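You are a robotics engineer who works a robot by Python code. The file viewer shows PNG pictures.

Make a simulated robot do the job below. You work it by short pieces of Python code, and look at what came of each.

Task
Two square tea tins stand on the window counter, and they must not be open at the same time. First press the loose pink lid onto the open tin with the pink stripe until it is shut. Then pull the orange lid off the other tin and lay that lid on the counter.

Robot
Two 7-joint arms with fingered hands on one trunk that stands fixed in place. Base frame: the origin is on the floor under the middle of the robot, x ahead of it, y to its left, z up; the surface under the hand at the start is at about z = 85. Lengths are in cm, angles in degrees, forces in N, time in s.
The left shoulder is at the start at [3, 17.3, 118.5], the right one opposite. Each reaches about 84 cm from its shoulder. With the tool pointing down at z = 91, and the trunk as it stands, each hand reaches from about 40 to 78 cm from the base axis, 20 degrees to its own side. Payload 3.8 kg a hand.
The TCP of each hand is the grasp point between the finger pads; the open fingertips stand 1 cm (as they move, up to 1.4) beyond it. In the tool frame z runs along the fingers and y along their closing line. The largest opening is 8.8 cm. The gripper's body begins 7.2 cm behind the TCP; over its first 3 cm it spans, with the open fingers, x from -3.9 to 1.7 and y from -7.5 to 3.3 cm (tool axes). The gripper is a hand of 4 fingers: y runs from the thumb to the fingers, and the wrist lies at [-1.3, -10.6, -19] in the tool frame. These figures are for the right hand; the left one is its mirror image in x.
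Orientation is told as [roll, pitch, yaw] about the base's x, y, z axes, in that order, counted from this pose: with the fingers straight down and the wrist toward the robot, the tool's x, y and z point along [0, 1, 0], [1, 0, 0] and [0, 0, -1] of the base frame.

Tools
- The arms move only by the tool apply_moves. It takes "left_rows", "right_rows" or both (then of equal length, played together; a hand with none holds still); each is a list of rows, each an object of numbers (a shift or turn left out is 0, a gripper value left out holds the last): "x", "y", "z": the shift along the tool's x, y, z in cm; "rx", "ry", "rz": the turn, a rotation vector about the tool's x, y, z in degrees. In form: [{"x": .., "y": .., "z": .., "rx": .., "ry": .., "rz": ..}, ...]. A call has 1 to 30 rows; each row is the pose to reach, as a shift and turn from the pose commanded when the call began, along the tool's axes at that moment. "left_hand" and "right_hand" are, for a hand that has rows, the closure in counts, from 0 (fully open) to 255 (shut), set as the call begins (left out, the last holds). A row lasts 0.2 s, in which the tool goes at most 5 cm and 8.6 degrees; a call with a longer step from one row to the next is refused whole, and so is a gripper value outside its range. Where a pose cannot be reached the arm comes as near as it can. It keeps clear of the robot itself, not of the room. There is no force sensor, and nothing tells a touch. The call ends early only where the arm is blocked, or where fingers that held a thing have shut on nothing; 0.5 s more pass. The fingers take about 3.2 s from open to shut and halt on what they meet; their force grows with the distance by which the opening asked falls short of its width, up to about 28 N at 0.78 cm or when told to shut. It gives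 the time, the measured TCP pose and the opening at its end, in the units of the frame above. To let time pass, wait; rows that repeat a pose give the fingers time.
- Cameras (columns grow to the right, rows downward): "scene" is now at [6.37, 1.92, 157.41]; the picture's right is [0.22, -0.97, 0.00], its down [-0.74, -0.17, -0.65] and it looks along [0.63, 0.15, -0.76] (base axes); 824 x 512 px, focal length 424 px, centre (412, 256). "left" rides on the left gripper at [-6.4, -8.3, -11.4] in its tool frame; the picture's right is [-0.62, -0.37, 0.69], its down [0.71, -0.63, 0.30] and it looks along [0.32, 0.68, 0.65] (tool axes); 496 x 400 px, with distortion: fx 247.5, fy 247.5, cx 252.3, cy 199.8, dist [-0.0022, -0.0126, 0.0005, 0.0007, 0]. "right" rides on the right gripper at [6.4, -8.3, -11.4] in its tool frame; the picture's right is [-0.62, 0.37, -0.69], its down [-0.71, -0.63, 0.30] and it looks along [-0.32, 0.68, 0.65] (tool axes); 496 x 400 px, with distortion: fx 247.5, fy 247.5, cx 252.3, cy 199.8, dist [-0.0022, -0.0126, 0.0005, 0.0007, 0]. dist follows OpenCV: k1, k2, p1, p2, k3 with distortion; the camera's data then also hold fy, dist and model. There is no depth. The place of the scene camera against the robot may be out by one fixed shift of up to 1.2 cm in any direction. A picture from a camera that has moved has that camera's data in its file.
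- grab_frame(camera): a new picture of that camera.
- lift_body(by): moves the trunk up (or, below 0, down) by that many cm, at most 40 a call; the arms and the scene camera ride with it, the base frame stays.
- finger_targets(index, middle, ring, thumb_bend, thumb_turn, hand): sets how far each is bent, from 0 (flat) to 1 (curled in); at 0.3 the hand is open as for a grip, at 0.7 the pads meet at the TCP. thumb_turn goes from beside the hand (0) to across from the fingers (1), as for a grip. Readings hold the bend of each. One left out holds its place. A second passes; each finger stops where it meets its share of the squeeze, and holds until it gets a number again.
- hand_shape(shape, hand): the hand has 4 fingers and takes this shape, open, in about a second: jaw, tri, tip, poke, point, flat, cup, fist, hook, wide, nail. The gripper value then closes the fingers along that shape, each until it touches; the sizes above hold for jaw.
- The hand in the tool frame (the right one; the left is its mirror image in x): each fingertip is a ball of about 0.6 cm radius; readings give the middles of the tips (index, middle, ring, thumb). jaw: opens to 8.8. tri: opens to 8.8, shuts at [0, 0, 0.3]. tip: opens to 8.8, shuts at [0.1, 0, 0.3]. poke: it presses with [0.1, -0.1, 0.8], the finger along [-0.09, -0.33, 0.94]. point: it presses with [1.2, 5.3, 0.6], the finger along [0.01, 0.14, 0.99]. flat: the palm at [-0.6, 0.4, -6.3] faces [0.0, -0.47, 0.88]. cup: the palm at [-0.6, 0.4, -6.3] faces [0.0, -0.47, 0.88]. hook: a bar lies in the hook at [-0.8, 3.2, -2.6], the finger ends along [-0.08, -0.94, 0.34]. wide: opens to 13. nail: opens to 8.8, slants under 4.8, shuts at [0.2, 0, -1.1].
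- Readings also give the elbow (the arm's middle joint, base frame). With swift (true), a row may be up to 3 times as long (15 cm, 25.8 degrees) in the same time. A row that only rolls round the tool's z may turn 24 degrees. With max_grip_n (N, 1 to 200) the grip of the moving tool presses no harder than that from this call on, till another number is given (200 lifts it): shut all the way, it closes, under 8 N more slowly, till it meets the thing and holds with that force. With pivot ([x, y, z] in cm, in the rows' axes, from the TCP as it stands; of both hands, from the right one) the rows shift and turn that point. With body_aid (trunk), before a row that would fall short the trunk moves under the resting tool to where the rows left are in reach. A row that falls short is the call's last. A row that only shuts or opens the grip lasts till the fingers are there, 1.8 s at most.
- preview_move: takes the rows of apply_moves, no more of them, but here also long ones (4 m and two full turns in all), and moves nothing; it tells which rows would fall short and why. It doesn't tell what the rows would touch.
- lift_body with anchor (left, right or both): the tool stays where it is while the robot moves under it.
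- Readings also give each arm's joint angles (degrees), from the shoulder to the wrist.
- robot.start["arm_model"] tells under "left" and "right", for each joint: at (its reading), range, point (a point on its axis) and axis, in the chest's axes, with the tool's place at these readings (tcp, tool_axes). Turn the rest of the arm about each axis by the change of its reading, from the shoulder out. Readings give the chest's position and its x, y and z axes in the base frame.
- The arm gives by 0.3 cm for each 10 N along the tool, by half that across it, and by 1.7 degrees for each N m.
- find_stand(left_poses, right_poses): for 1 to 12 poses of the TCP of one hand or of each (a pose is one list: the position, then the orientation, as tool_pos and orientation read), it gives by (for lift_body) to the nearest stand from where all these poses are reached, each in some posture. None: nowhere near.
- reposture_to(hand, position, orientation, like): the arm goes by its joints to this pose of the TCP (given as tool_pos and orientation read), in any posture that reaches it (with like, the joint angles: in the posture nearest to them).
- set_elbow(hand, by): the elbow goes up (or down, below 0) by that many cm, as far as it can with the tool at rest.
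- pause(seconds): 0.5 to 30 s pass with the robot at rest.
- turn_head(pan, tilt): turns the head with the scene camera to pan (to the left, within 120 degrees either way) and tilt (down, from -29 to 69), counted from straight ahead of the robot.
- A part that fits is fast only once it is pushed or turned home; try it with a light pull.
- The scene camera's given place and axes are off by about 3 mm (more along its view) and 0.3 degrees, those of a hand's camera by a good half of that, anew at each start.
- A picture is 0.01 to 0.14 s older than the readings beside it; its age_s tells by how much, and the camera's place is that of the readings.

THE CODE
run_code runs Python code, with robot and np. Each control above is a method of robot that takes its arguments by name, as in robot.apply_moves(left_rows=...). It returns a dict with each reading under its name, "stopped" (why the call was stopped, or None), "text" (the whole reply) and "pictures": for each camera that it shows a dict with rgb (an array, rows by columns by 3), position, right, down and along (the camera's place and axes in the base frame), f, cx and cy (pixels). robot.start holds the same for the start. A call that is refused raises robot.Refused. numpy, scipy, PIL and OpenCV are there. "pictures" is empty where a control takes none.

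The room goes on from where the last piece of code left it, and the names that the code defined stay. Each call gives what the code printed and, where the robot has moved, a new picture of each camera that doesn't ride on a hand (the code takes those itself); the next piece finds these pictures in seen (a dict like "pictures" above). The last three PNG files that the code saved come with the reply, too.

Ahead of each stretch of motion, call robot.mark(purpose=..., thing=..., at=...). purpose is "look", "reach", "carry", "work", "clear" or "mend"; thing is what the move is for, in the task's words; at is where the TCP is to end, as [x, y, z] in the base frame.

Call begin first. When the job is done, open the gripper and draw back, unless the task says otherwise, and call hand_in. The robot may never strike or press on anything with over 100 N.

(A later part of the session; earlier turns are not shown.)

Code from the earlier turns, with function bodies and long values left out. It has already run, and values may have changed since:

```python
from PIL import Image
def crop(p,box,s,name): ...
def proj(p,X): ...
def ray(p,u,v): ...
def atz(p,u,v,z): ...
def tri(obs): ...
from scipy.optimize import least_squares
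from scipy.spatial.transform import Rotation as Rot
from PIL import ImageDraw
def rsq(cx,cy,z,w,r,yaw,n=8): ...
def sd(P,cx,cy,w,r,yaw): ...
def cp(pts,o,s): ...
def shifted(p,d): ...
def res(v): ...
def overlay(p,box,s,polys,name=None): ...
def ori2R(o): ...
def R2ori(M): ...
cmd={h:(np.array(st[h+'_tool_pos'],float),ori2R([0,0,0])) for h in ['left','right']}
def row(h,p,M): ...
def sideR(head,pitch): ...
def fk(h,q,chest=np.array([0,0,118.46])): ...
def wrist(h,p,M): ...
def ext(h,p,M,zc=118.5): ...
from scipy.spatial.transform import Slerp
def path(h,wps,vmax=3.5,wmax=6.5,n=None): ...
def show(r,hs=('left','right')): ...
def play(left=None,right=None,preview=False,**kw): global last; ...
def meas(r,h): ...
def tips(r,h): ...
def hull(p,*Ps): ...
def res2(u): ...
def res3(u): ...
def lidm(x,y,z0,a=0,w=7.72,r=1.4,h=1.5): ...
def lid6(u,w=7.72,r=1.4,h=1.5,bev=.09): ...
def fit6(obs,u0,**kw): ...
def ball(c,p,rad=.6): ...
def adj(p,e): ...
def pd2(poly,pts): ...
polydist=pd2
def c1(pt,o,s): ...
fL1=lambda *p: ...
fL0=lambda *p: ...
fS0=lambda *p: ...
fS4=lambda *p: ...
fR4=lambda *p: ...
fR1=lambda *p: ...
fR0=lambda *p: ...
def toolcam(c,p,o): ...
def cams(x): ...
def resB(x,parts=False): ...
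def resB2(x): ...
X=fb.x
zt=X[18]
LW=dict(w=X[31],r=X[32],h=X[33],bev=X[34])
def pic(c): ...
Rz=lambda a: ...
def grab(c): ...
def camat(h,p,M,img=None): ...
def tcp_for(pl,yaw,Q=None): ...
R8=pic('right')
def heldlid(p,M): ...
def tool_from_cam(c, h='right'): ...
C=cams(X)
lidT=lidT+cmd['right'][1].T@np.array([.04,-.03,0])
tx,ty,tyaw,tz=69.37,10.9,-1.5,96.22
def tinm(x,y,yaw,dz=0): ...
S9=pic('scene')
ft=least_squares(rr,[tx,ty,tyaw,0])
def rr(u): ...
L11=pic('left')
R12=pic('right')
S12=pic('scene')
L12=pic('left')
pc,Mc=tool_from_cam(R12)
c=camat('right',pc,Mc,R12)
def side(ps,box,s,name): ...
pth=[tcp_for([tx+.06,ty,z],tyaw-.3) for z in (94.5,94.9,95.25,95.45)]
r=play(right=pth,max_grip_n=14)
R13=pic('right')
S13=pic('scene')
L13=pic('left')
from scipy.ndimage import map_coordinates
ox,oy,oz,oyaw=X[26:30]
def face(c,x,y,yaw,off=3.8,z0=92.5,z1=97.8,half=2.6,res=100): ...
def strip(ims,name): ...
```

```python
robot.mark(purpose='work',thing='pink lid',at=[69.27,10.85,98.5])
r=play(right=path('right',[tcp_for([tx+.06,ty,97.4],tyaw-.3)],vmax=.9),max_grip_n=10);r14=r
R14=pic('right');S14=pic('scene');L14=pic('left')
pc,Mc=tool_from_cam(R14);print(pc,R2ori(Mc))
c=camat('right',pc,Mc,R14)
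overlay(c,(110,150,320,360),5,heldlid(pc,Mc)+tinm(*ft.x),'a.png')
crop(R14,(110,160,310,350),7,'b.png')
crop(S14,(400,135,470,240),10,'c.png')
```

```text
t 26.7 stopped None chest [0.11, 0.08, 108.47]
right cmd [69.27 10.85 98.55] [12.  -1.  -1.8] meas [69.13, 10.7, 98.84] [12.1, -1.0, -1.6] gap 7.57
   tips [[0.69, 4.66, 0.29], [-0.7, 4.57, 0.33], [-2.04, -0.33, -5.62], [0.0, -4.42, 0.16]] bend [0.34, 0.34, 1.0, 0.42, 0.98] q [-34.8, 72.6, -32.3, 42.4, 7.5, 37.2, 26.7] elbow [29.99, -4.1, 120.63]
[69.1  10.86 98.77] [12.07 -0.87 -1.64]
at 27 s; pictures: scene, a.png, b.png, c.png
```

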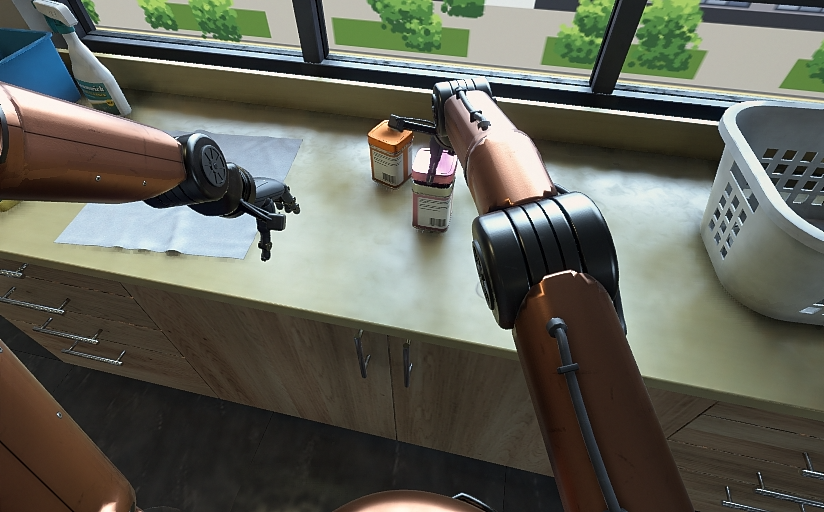

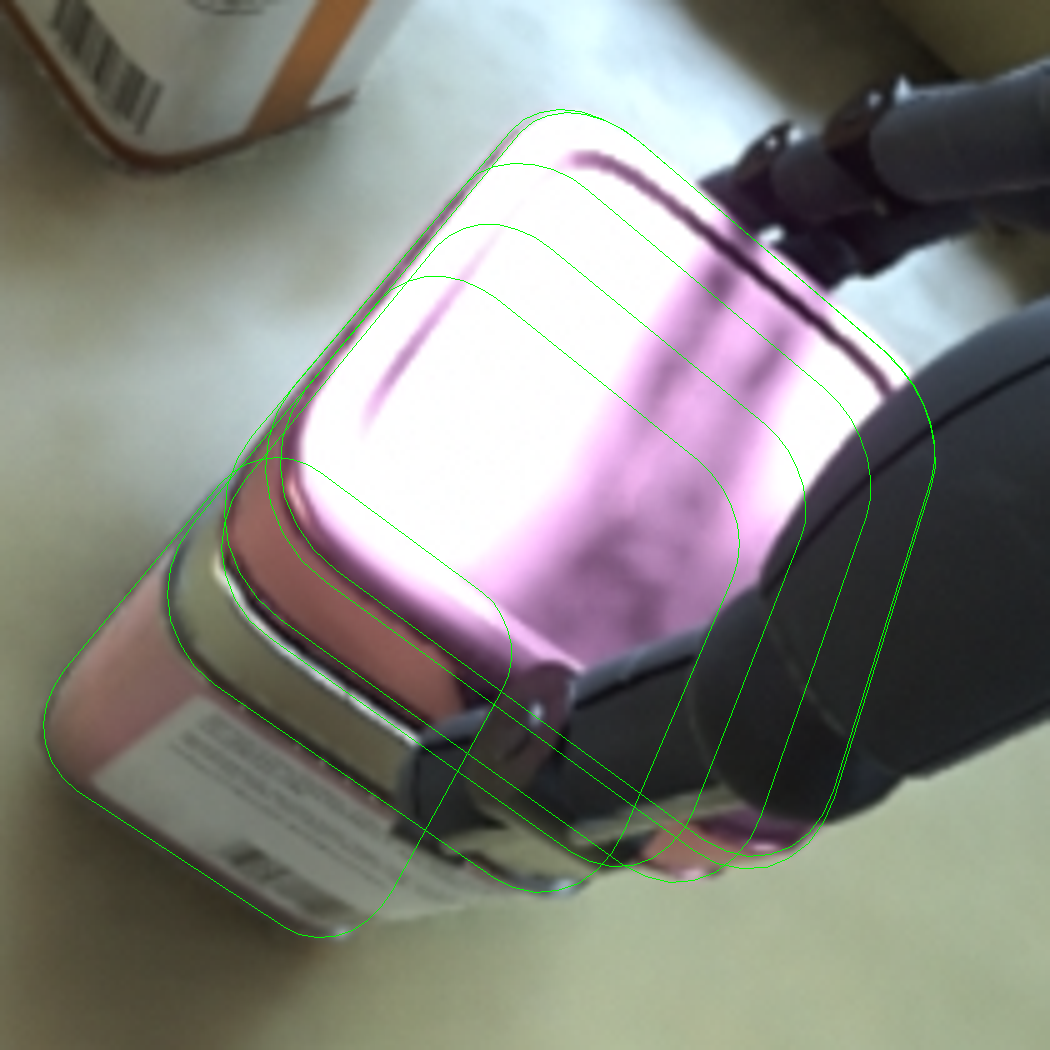

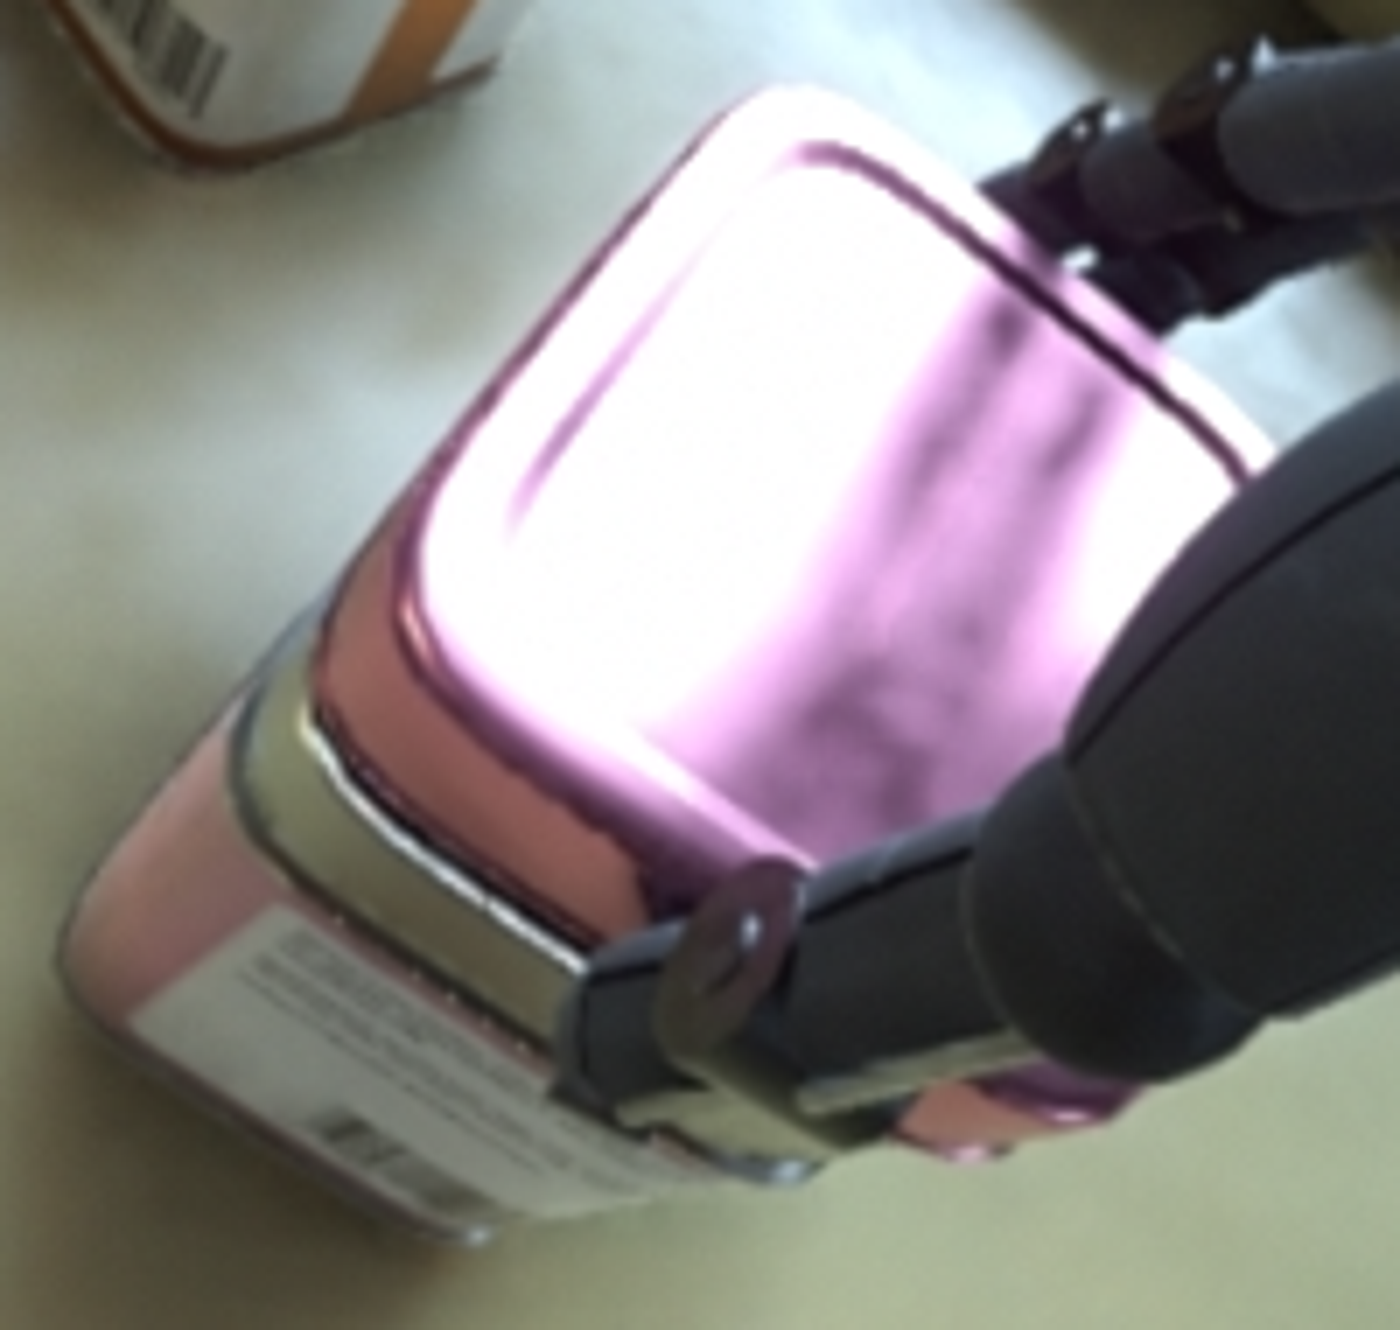

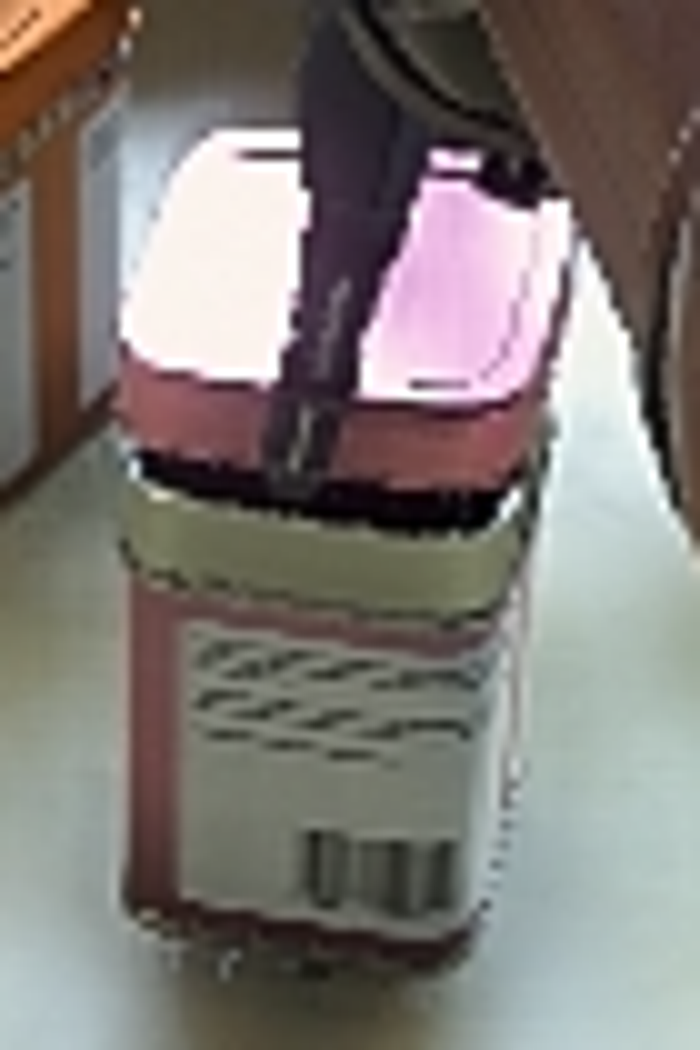

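```python
def f2_(c,z0=92.5,z1=101.5): 
    return np.repeat(face(c,69.33,10.85,-1.5,z0=z0,z1=z1,half=3.6),1,1)
im=np.hstack([f2_(c),f2_(S14),f2_(S12),f2_(S9)]);Image.fromarray(im).save('a.png')
o=((110,160),7)
lb=cp([(335,590),(313,660),(330,728),(380,793),(450,850),(520,902),(590,953),(900,1138),(960,1162)],*o)
sil=cp([(795,82),(740,105),(660,185),(560,303),(460,425),(860,102),(970,187),(1120,310),(1230,400),(1270,448),(1050,1135),(1110,1112),(1138,1085)],*o)
bd=cp([(285,635),(245,690),(226,760),(245,830),(300,892),(400,968),(520,1057),(690,1163),(770,1186),(815,1170)],*o)
rm=cp([(301,725),(330,775),(390,838),(480,907),(570,973)],*o)
bt=cp([(80,890),(55,965),(80,1020),(160,1085),(280,1160),(400,1230),(470,1246)],*o)
def rr(u):
    T=tinm(*u[:4]);return np.r_[polydist(proj(c,T[0]),rm),polydist(proj(c,T[1]),bd),polydist(proj(c,T[2]),bt),u[3]/.15]
ft2=least_squares(rr,[tx,ty,tyaw,0]);print('tin',ft2.x,np.std(ft2.fun))
def rr(u):
    A=lid6(np.r_[u[:3],0,0,u[3]],w=7.8,r=1.48,h=u[4],bev=u[5]);return np.r_[polydist(proj(c,A[0]),lb),polydist(hull(c,*A),sil),(u[4]-1.55)/.1,(u[5]-.11)/.03]
fl=least_squares(rr,np.r_[pc+Mc@lidT,tyaw,1.5,.11]);print('lid',fl.x,np.std(fl.fun))
```

```text
tin [69.2  10.9  -1.84  0.06] 0.5209110903724903
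lid [69.37 10.87 97.3  -0.42  1.69  0.11] 0.825547818049014
at 27 s; pictures: a.png
```

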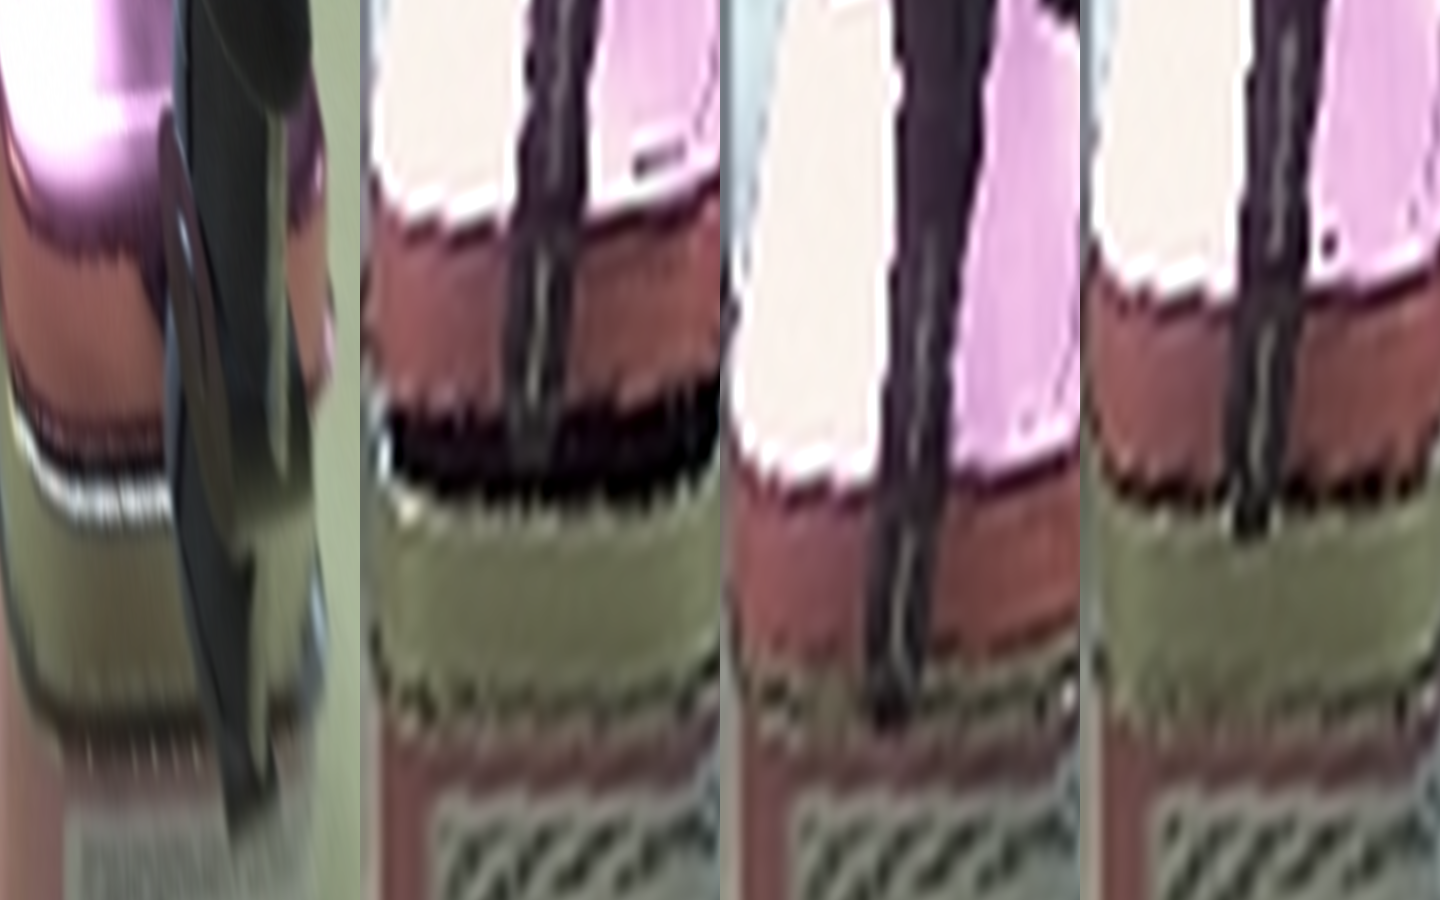

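```python
robot.mark(purpose='work',thing='pink lid',at=[69.22,10.85,95.9])
Q=Rot.from_euler('xyz',[.4,0,tyaw-1.5],degrees=True).as_matrix()
px,py=tx+.02,ty+.02
r=play(right=[tcp_for([px,py,z],0,Q) for z in (97.2,96.8,96.3,95.8,95.4,95.1)])
Lq=pic('left')
r=play(right=[tcp_for([px,py,z],0,Q) for z in (94.9,94.7,94.45,94.2,93.95,93.7,93.5)],max_grip_n=28);r15=r
R15=pic('right');S15=pic('scene');L15=pic('left')
pc,Mc=tool_from_cam(R15);print(pc,R2ori(Mc))
c=camat('right',pc,Mc,R15)
overlay(c,(110,150,320,360),5,heldlid(pc,Mc)+tinm(*ft.x)[1:],'a.png')
side([L12,L15],(275,0,355,50),9,'b.png')
strip([face(L12,69.33,10.88,-1.5),face(L15,69.33,10.88,-1.5),face(S12,69.33,10.88,-1.5),face(S15,69.33,10.88,-1.5),face(S15,ox,oy,oyaw)],'c.png')
```

```text
t 28.2 stopped None chest [0.12, 0.09, 108.47]
right cmd [69.23 10.87 96.25] [12.4  -1.   -3.01] meas [68.97, 10.81, 96.5] [12.5, -0.7, -2.7] gap 7.59
   tips [[0.83, 4.61, 0.3], [-0.7, 4.57, 0.33], [-2.04, -0.33, -5.62], [-0.09, -4.39, 0.23]] bend [0.34, 0.33, 1.0, 0.42, 0.98] q [-34.9, 73.8, -32.4, 44.7, 7.8, 33.9, 28.0] elbow [30.14, -3.73, 120.02]
t 29.8 stopped None chest [-0.07, 0.05, 108.47]
right cmd [69.23 10.87 94.65] [12.4  -1.   -3.01] meas [69.11, 10.76, 96.01] [12.9, -1.5, -3.2] gap 7.46
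   tips [[0.71, 4.46, 0.36], [-0.69, 4.45, 0.4], [-2.07, -0.31, -5.49], [0.09, -4.26, 0.21]] bend [0.35, 0.35, 1.0, 0.42, 0.98] q [-35.1, 74.1, -32.7, 46.0, 7.7, 31.7, 28.7] elbow [30.24, -3.38, 119.98]
[68.99 10.85 96.03] [12.96 -1.41 -3.15]
at 30 s; pictures: scene, a.png, b.png, c.png
```

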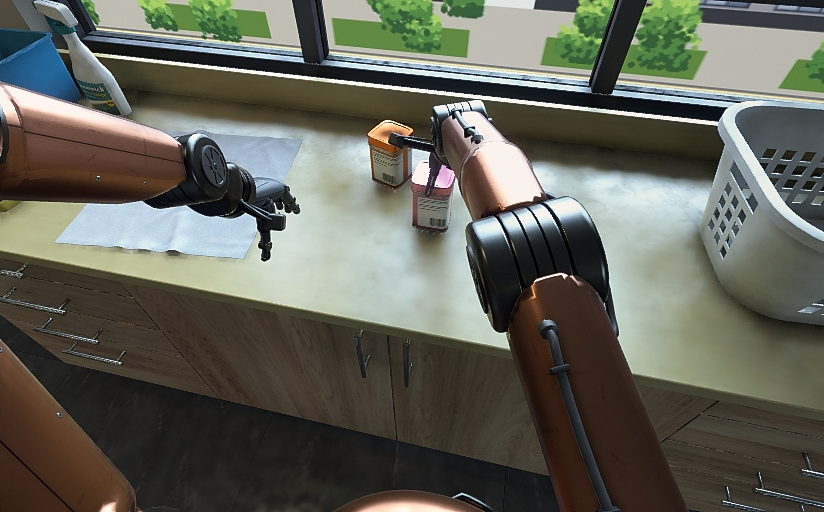

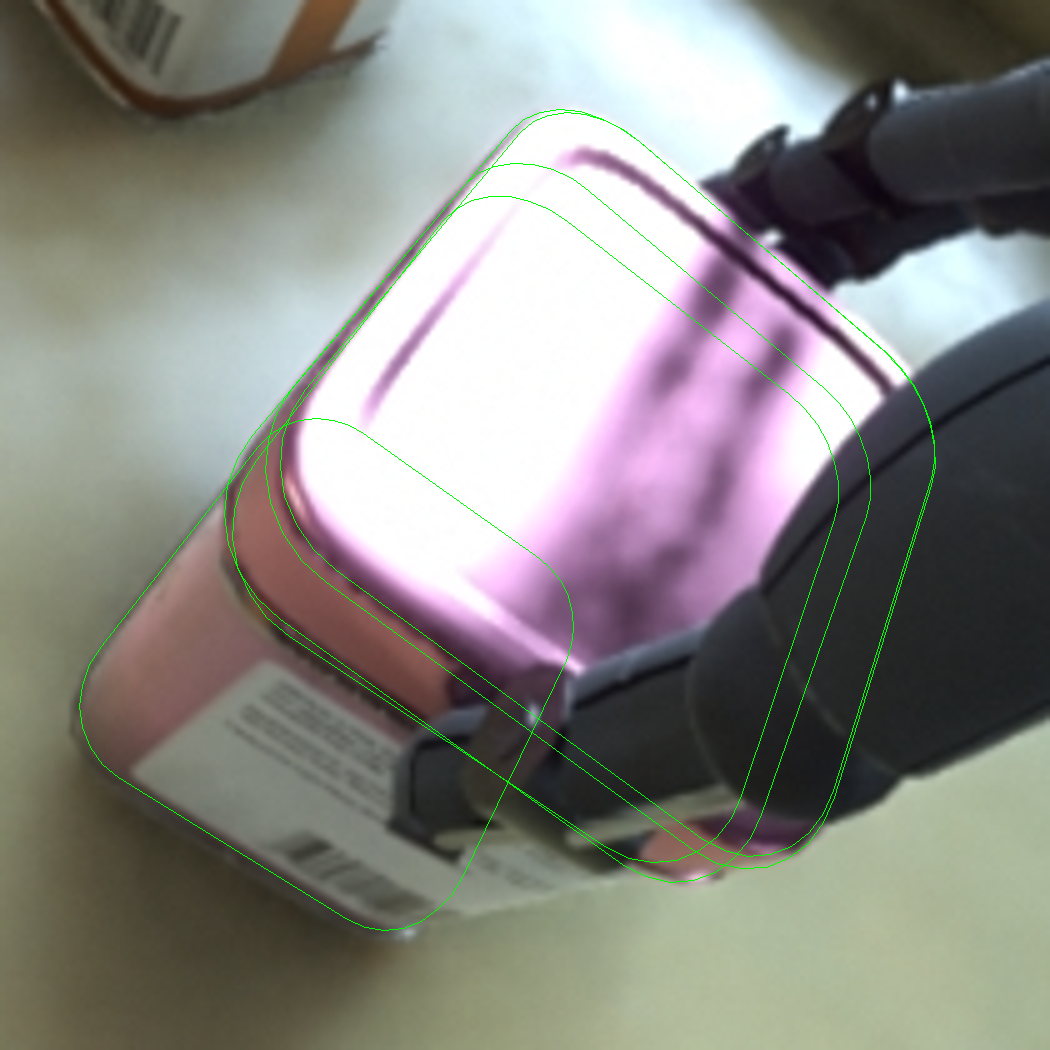

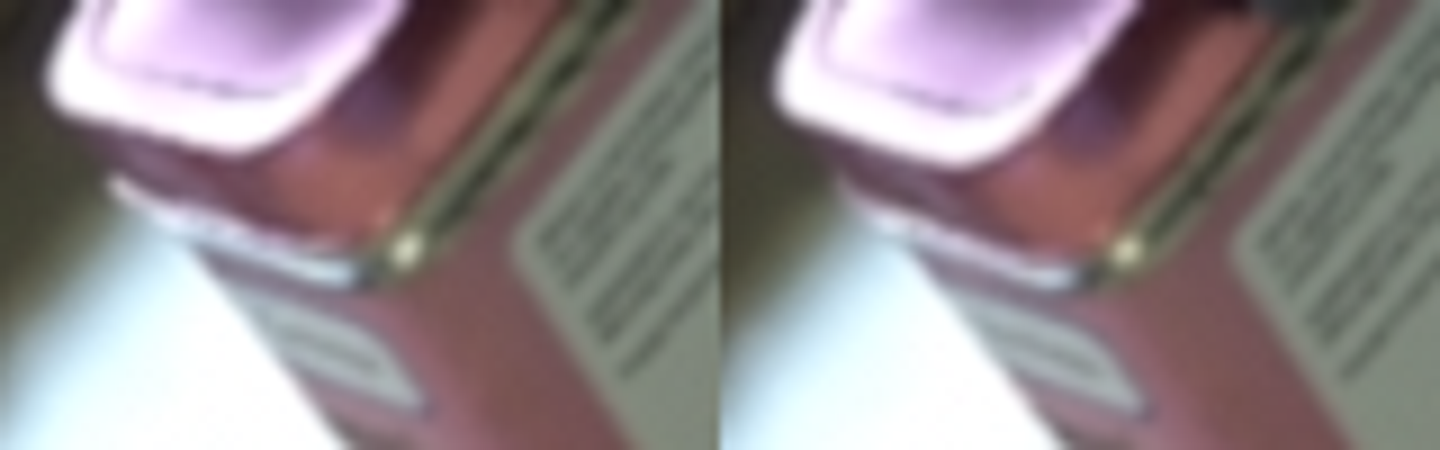

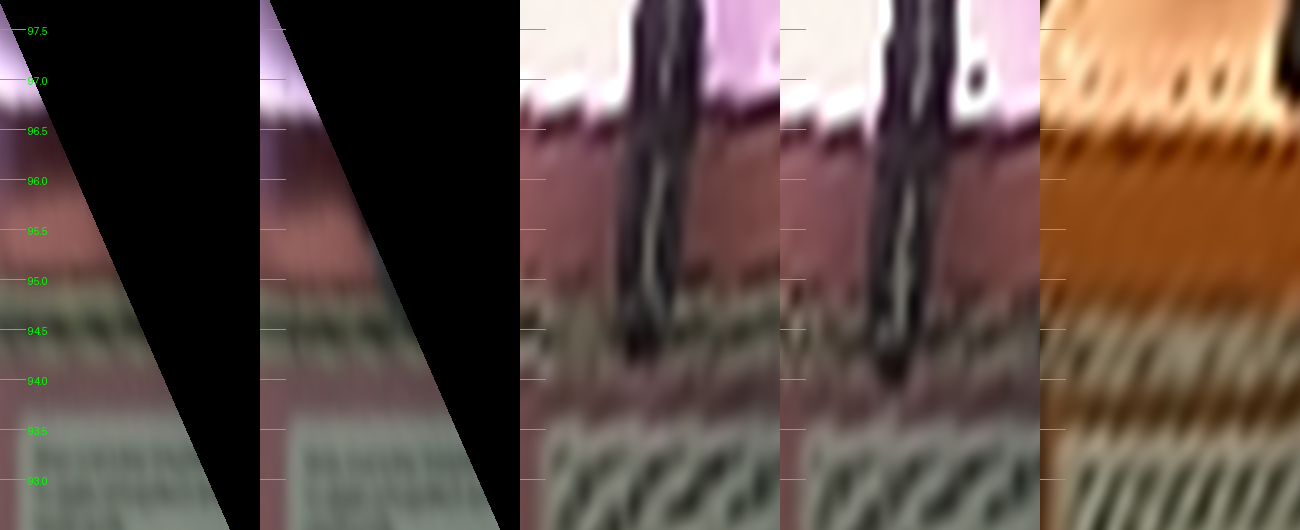

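```python
robot.mark(purpose='work',thing='pink lid',at=[69.23,10.87,96.25])
r=play(right=[tcp_for([px,py,z],0,Q) for z in (93.9,94.35,94.7,94.95,95.1)],max_grip_n=18);r16=r
R16=pic('right');S16=pic('scene');L16=pic('left')
side([L15,L16],(275,0,400,90),6,'a.png')
side([S15,S16],(400,145,470,240),10,'b.png')
strip([face(L15,69.33,10.88,-1.5),face(L16,69.33,10.88,-1.5),face(S15,69.33,10.88,-1.5),face(S16,69.33,10.88,-1.5),face(S16,ox,oy,oyaw)],'c.png')
```

```text
t 31.3 stopped None chest [0.04, 0.03, 108.45]
right cmd [69.23 10.87 96.25] [12.4  -1.   -3.01] meas [69.06, 10.77, 96.3] [12.5, -0.9, -3.3] gap 7.71
   tips [[0.76, 4.48, 0.48], [-0.71, 4.59, 0.34], [-2.07, -0.31, -5.49], [-0.08, -4.33, 0.18]] bend [0.34, 0.34, 1.0, 0.43, 0.99] q [-35.2, 73.7, -32.7, 45.2, 7.6, 33.6, 28.7] elbow [30.1, -3.88, 119.96]
at 31 s; pictures: scene, a.png, b.png, c.png
```

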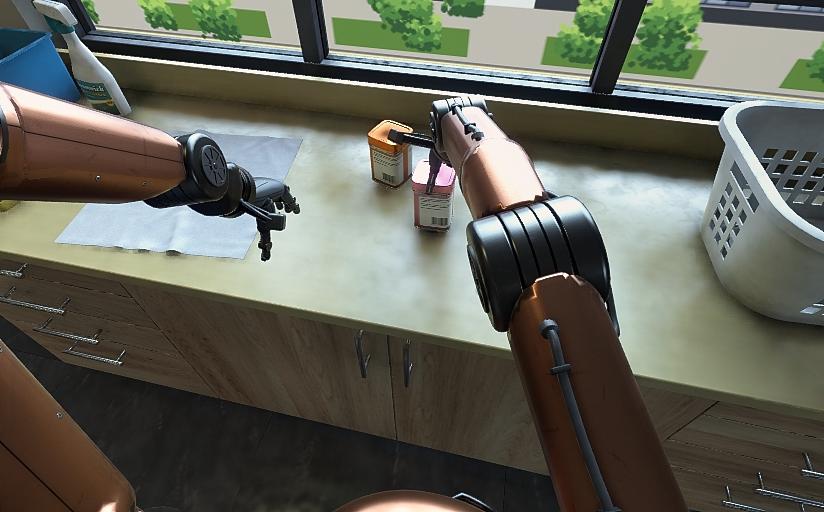

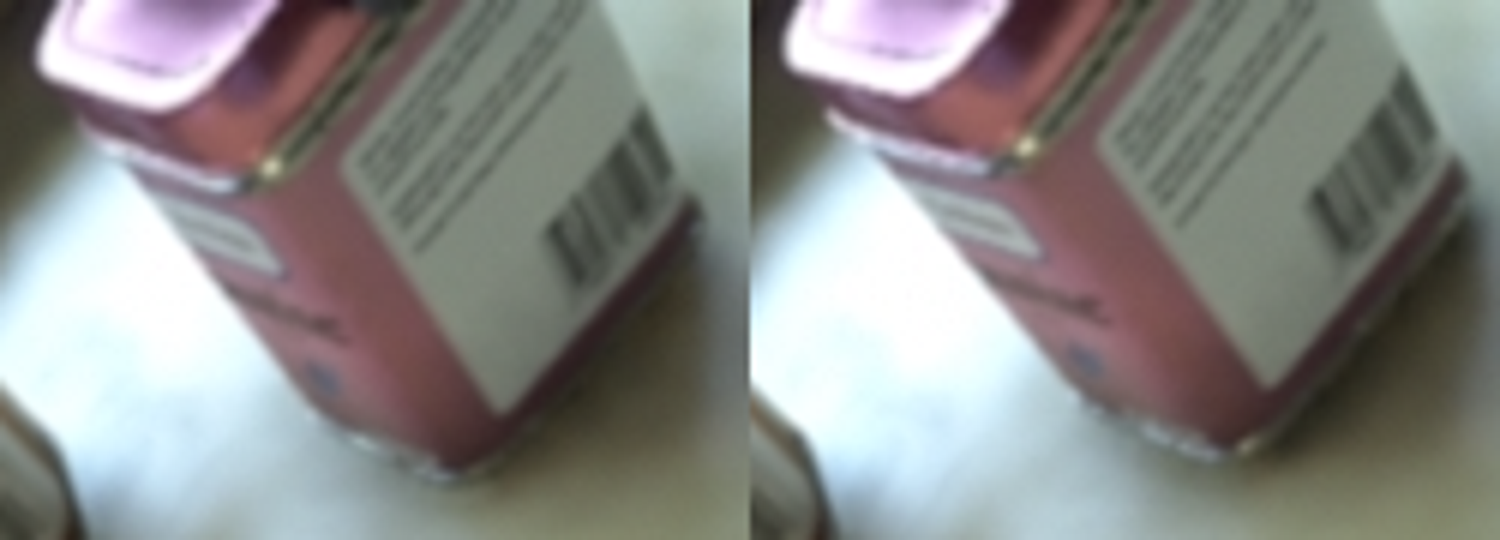

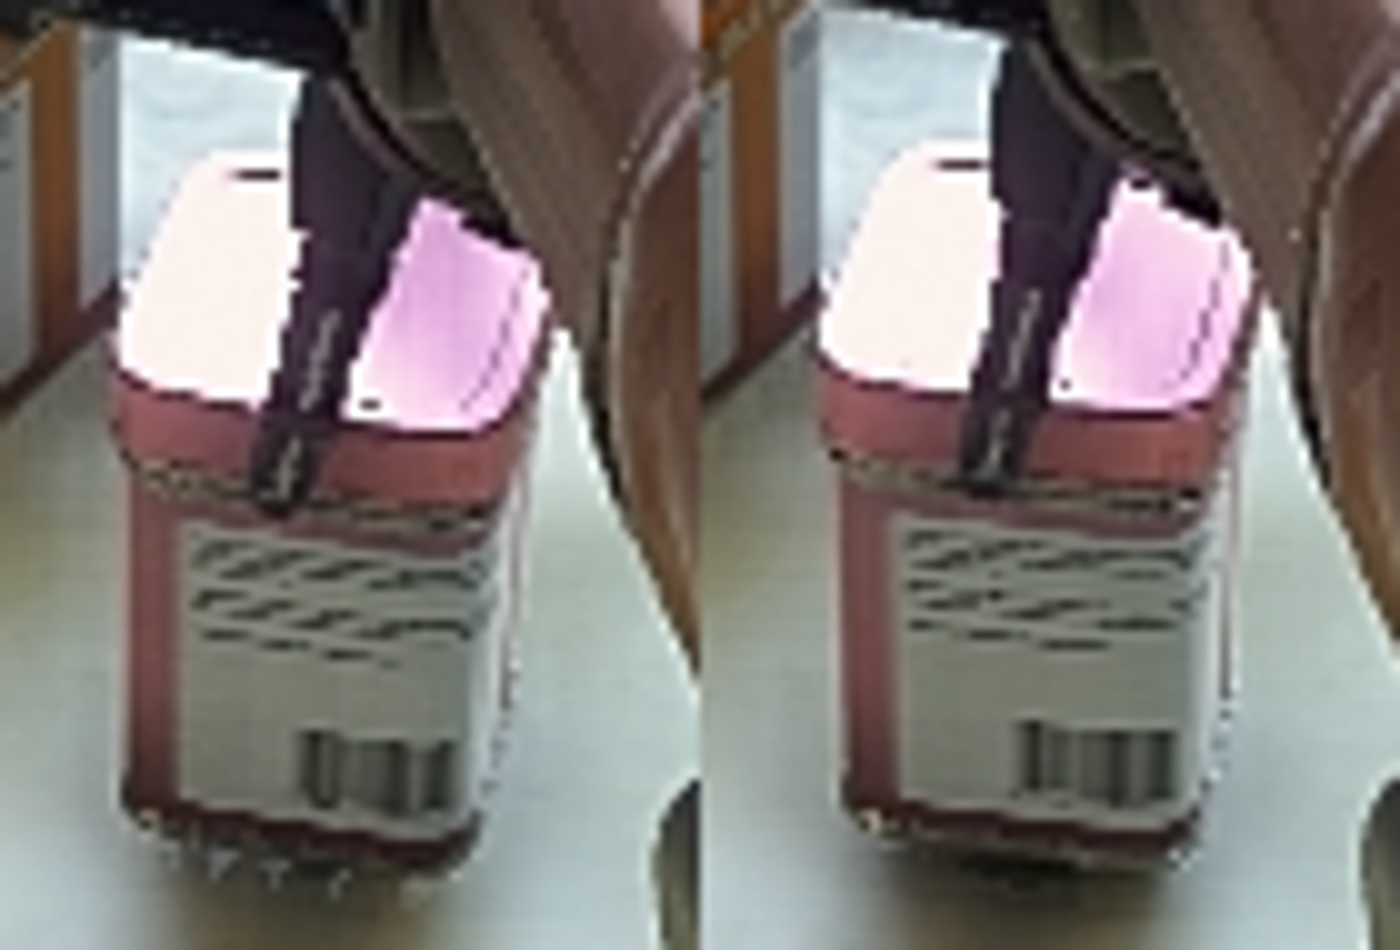

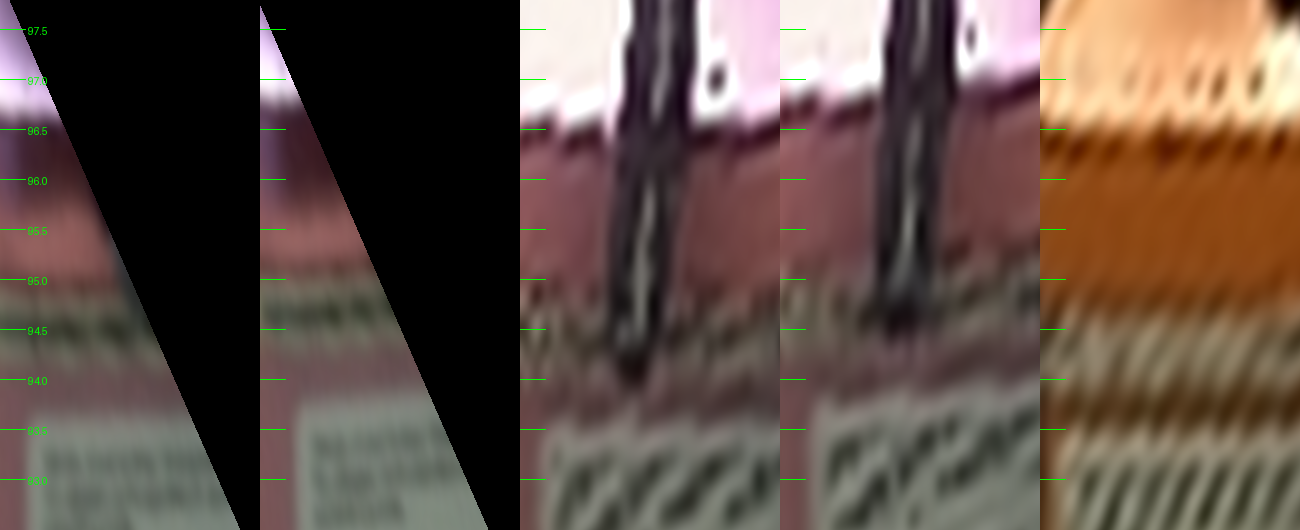

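```python
robot.mark(purpose='work',thing='pink lid',at=[69.23,10.87,95.6])
r=play(right=[tcp_for([px,py,z],0,Q) for z in (94.9,94.65,94.45)])
robot.mark(purpose='clear',thing='pink lid',at=[58,2,106])
r=play(right=[cmd['right']],right_hand=0);r17=r
R17=pic('right');S17=pic('scene');L17=pic('left')
side([L15,L17],(275,0,400,90),6,'a.png')
pc,Mc=tool_from_cam(R17);c=camat('right',pc,Mc,R17)
overlay(c,(90,15,300,350),4,tinm(ox,oy,oyaw)[1:]+lid6(np.array([ox,oy,94.85,0,0,oyaw]),**LW)+tinm(*ft.x)[1:],'b.png')
crop(R17,(95,20,245,185),8,'c.png')
```

```text
t 32.5 stopped None chest [0.07, -0.04, 108.49]
right cmd [69.23 10.87 95.6 ] [12.4  -1.   -3.01] meas [68.99, 10.64, 96.2] [12.7, -1.1, -3.1] gap 7.7
   tips [[0.76, 4.48, 0.48], [-0.68, 4.47, 0.4], [-2.07, -0.31, -5.49], [0.02, -4.39, 0.19]] bend [0.34, 0.34, 1.0, 0.43, 0.98] q [-35.0, 73.9, -32.6, 45.6, 7.6, 32.7, 28.7] elbow [29.86, -3.83, 120.04]
t 35.0 stopped None chest [0.11, -0.03, 108.48]
right cmd [69.23 10.87 95.6 ] [12.4  -1.   -3.01] meas [69.19, 10.75, 95.82] [12.7, -0.8, -3.2] gap 8.26
   tips [[0.66, 5.03, 0.16], [-0.79, 4.9, 0.3], [-2.06, -0.6, -4.73], [0.0, -4.97, 0.03]] bend [0.3, 0.3, 0.95, 0.35, 0.97] q [-34.9, 74.2, -32.6, 45.3, 7.6, 33.0, 28.7] elbow [30.17, -3.63, 119.87]
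at 35 s; pictures: scene, a.png, b.png, c.png
```

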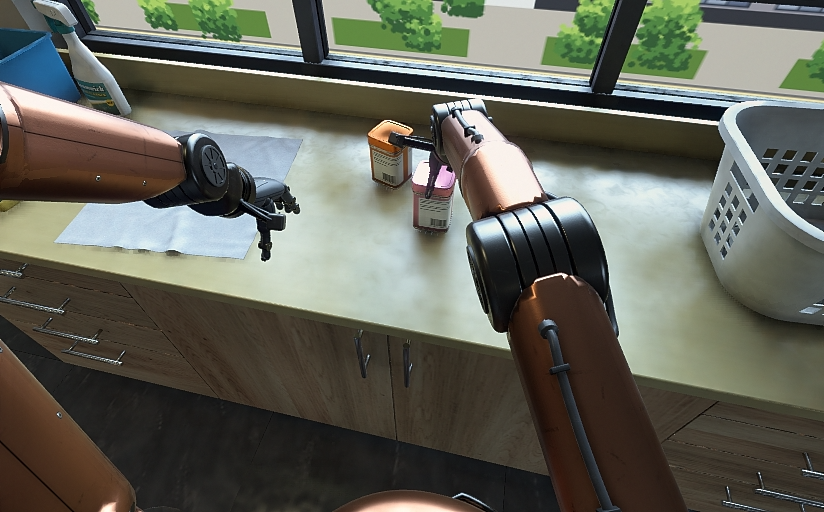

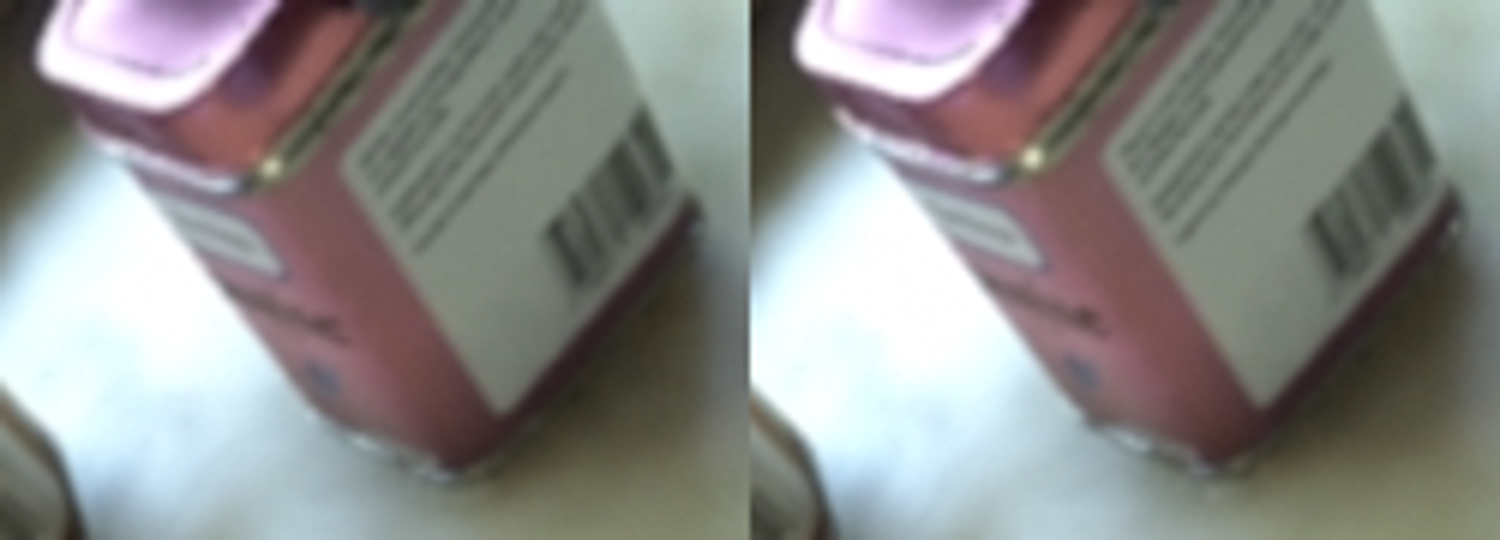

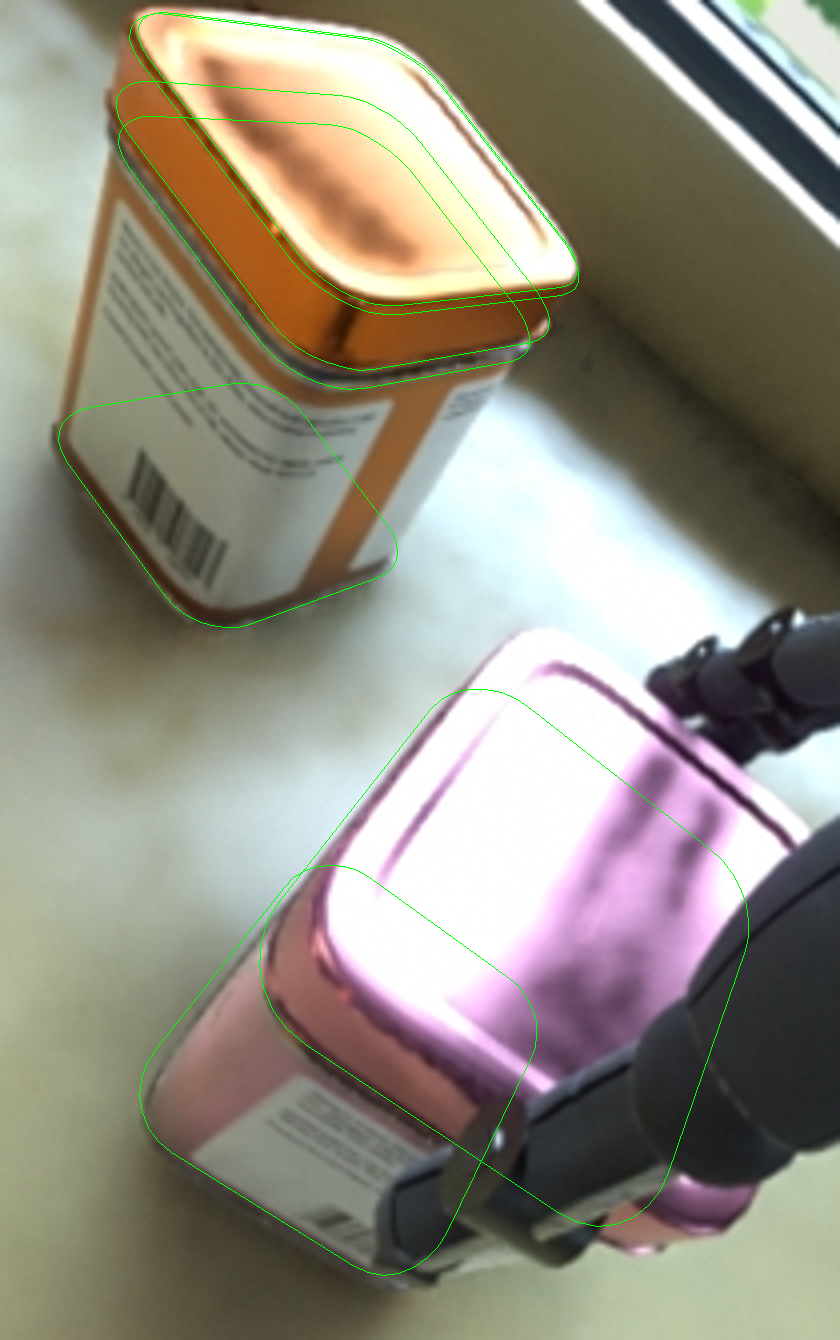

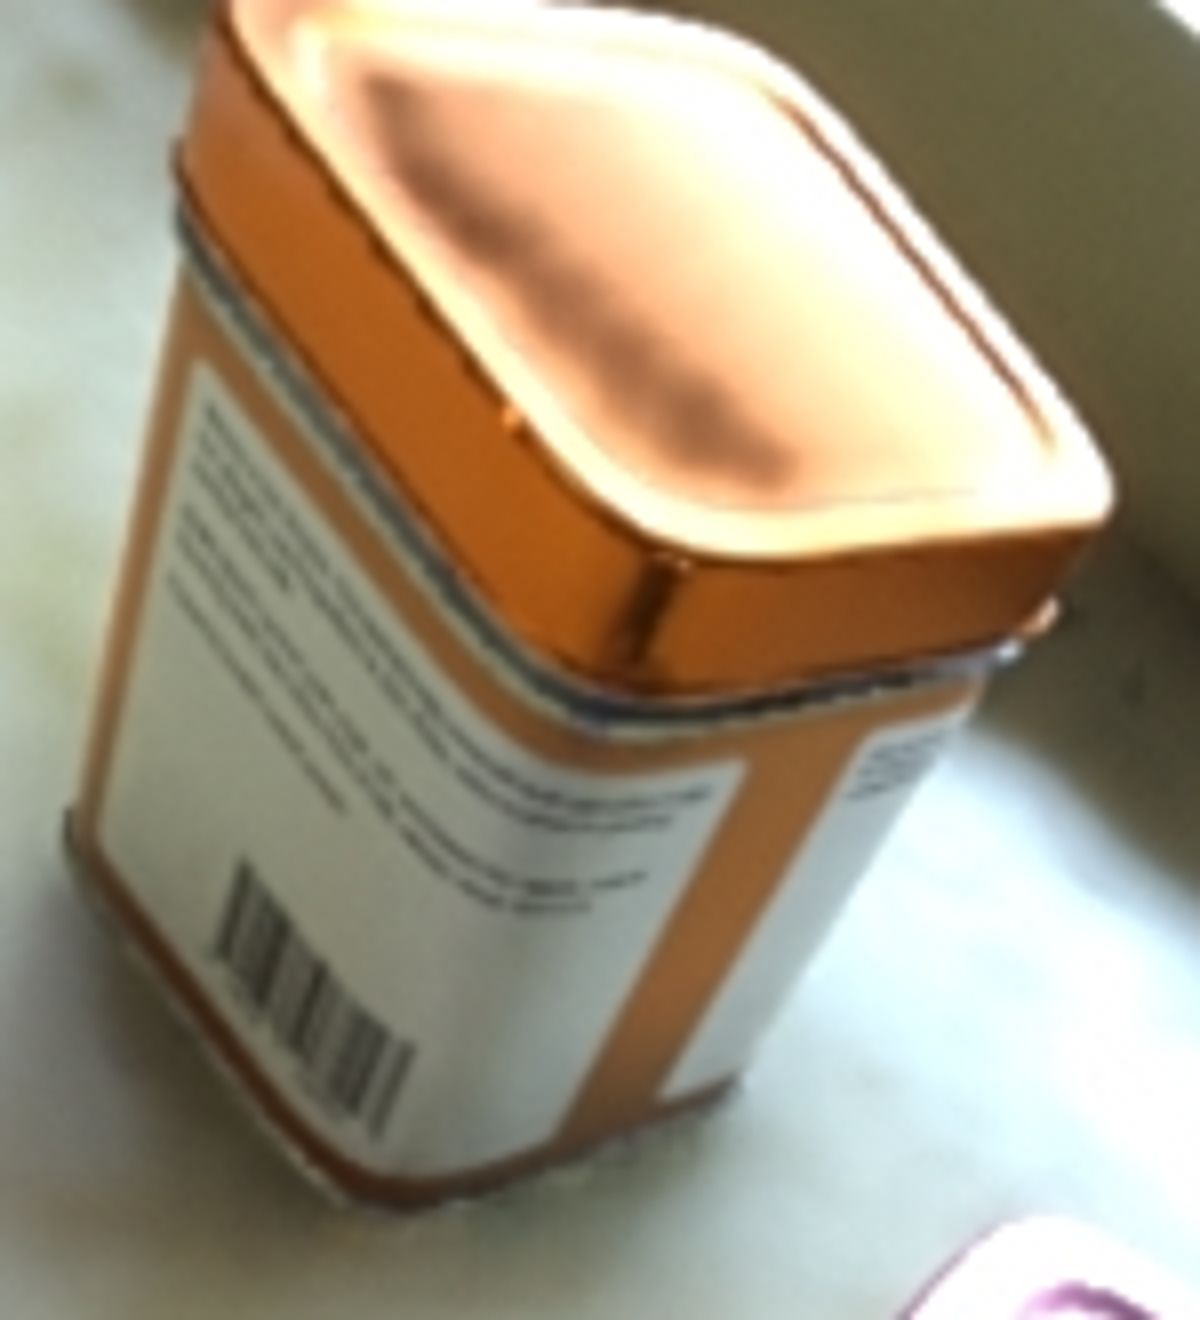

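```python
ox,oy=80.88,22.36
PIT=20
def left_for(x,y,head,dz=0,back=0):
    M=sideR(head,PIT);hd=Rz(head)[:,0]
    contact=np.array([x,y,89.6+dz])-hd*(1.2+back)
    return contact-M@[0,.1,.3],M
def body_pts(h,p,M):
    s=1 if h=='right' else -1
    loc={'thumb':([0,-5,.1],.7),'fingers':([-.1*s,5,.3],1.4),'thenar':([0,-3,-6],2),'palm':([-1*s,0,-8],3),'flange':([-1.3*s,-6.4,-13.4],4.3),'wrist':([-1.3*s,-10.6,-19],5.5),'cam':([6.7*s,-9,-12],2)}
    return {k:(np.array(p)+M@np.array(a),r_) for k,(a,r_) in loc.items()}
def d_tin(P,x,y,yaw):
    a=max(sd(P,x,y,7.8,1.4,yaw)[0],0);b=max(P[2]-96.6,0);return np.hypot(a,b)
def check(h,pth,tins):
    out={}
    for p,M in pth:
        for k,(P,r_) in body_pts(h,p,M).items():
            d=[d_tin(P,*t)-r_ for t in tins]+[P[2]-r_-zt];out[k]=np.minimum(out.get(k,d),d)
    print(out)
PK=(69.3,10.7,-2)
pl_=path('left',[(np.array([60,29.5,97.5]),Slerp([0,1],Rot.from_matrix([cmd['left'][1],sideR(oyaw,PIT)]))(.6).as_matrix()),left_for(ox,oy,oyaw,1.3,6.0)])
p0,M0=cmd['right']
pr_=path('right',[(p0+[0,0,3.2],M0),([66,9.5,103],ori2R([10,-1,10])),([57,5,104],ori2R([4,-1,40]))],vmax=2.2,n=len(pl_)-4)
print(len(pl_),len(pr_),play(left=pl_,right=pr_,preview=True))
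check('left',pl_+[left_for(ox,oy,oyaw)],[PK,(ox,oy,oyaw)])
dm=[]
for a,b in zip(pl_,pr_+[pr_[-1]]*4):
    A=body_pts('left',*a);B=body_pts('right',*b);dm.append(min(np.linalg.norm(P-Q_)-r1-r2 for P,r1 in A.values() for Q_,r2 in B.values()))
print(np.array(dm));print(np.array([p for p,M in pr_]))
```

```text
20 16 every row is in reach
left fingertips at the last pose, as now bent (base frame): [[76.1, 29.5, 91.5], [75.8, 29.7, 90.1], [75.1, 30.0, 88.9], [72.2, 20.3, 91.0]]
right fingertips at the last pose, as now bent (base frame): [[60.2, 8.6, 104.1], [61.2, 7.5, 103.9], [57.9, 2.6, 108.7], [53.0, 1.7, 104.0]]
{'thumb': array([5.09, 0.5 , 3.94]), 'fingers': array([14.13, -0.4 ,  3.08]), 'thenar': array([5.63, 1.26, 4.73]), 'palm': array([8.15, 2.44, 3.48]), 'flange': array([2.81, 6.97, 3.74]), 'wrist': array([ 3.54, 12.23,  4.46]), 'cam': array([ 2.63,  7.61, 13.08])}
[16.34 16.51 16.64 16.76 17.04 16.2  14.79 13.73 13.14 13.16 13.82 15.09 15.85 13.78 11.97 10.45  9.44  8.91  8.68  8.62]
[[ 69.23  10.87  95.83]
 [ 69.23  10.87  96.52]
 [ 69.23  10.87  97.63]
 [ 69.22  10.86  98.98]
 [ 68.72  10.66 100.43]
 [ 67.7   10.23 101.81]
 [ 66.51   9.73 102.78]
 [ 65.42   9.24 103.15]
 [ 64.29   8.71 103.39]
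 [ 63.07   8.12 103.6 ]
 [ 61.77   7.47 103.76]
 [ 60.39   6.77 103.89]
 [ 58.99   6.04 103.96]
 [ 57.9    5.47 103.99]
 [ 57.23   5.12 104.  ]
 [ 57.     5.   104.  ]]
at 35 s; pictures: scene
```

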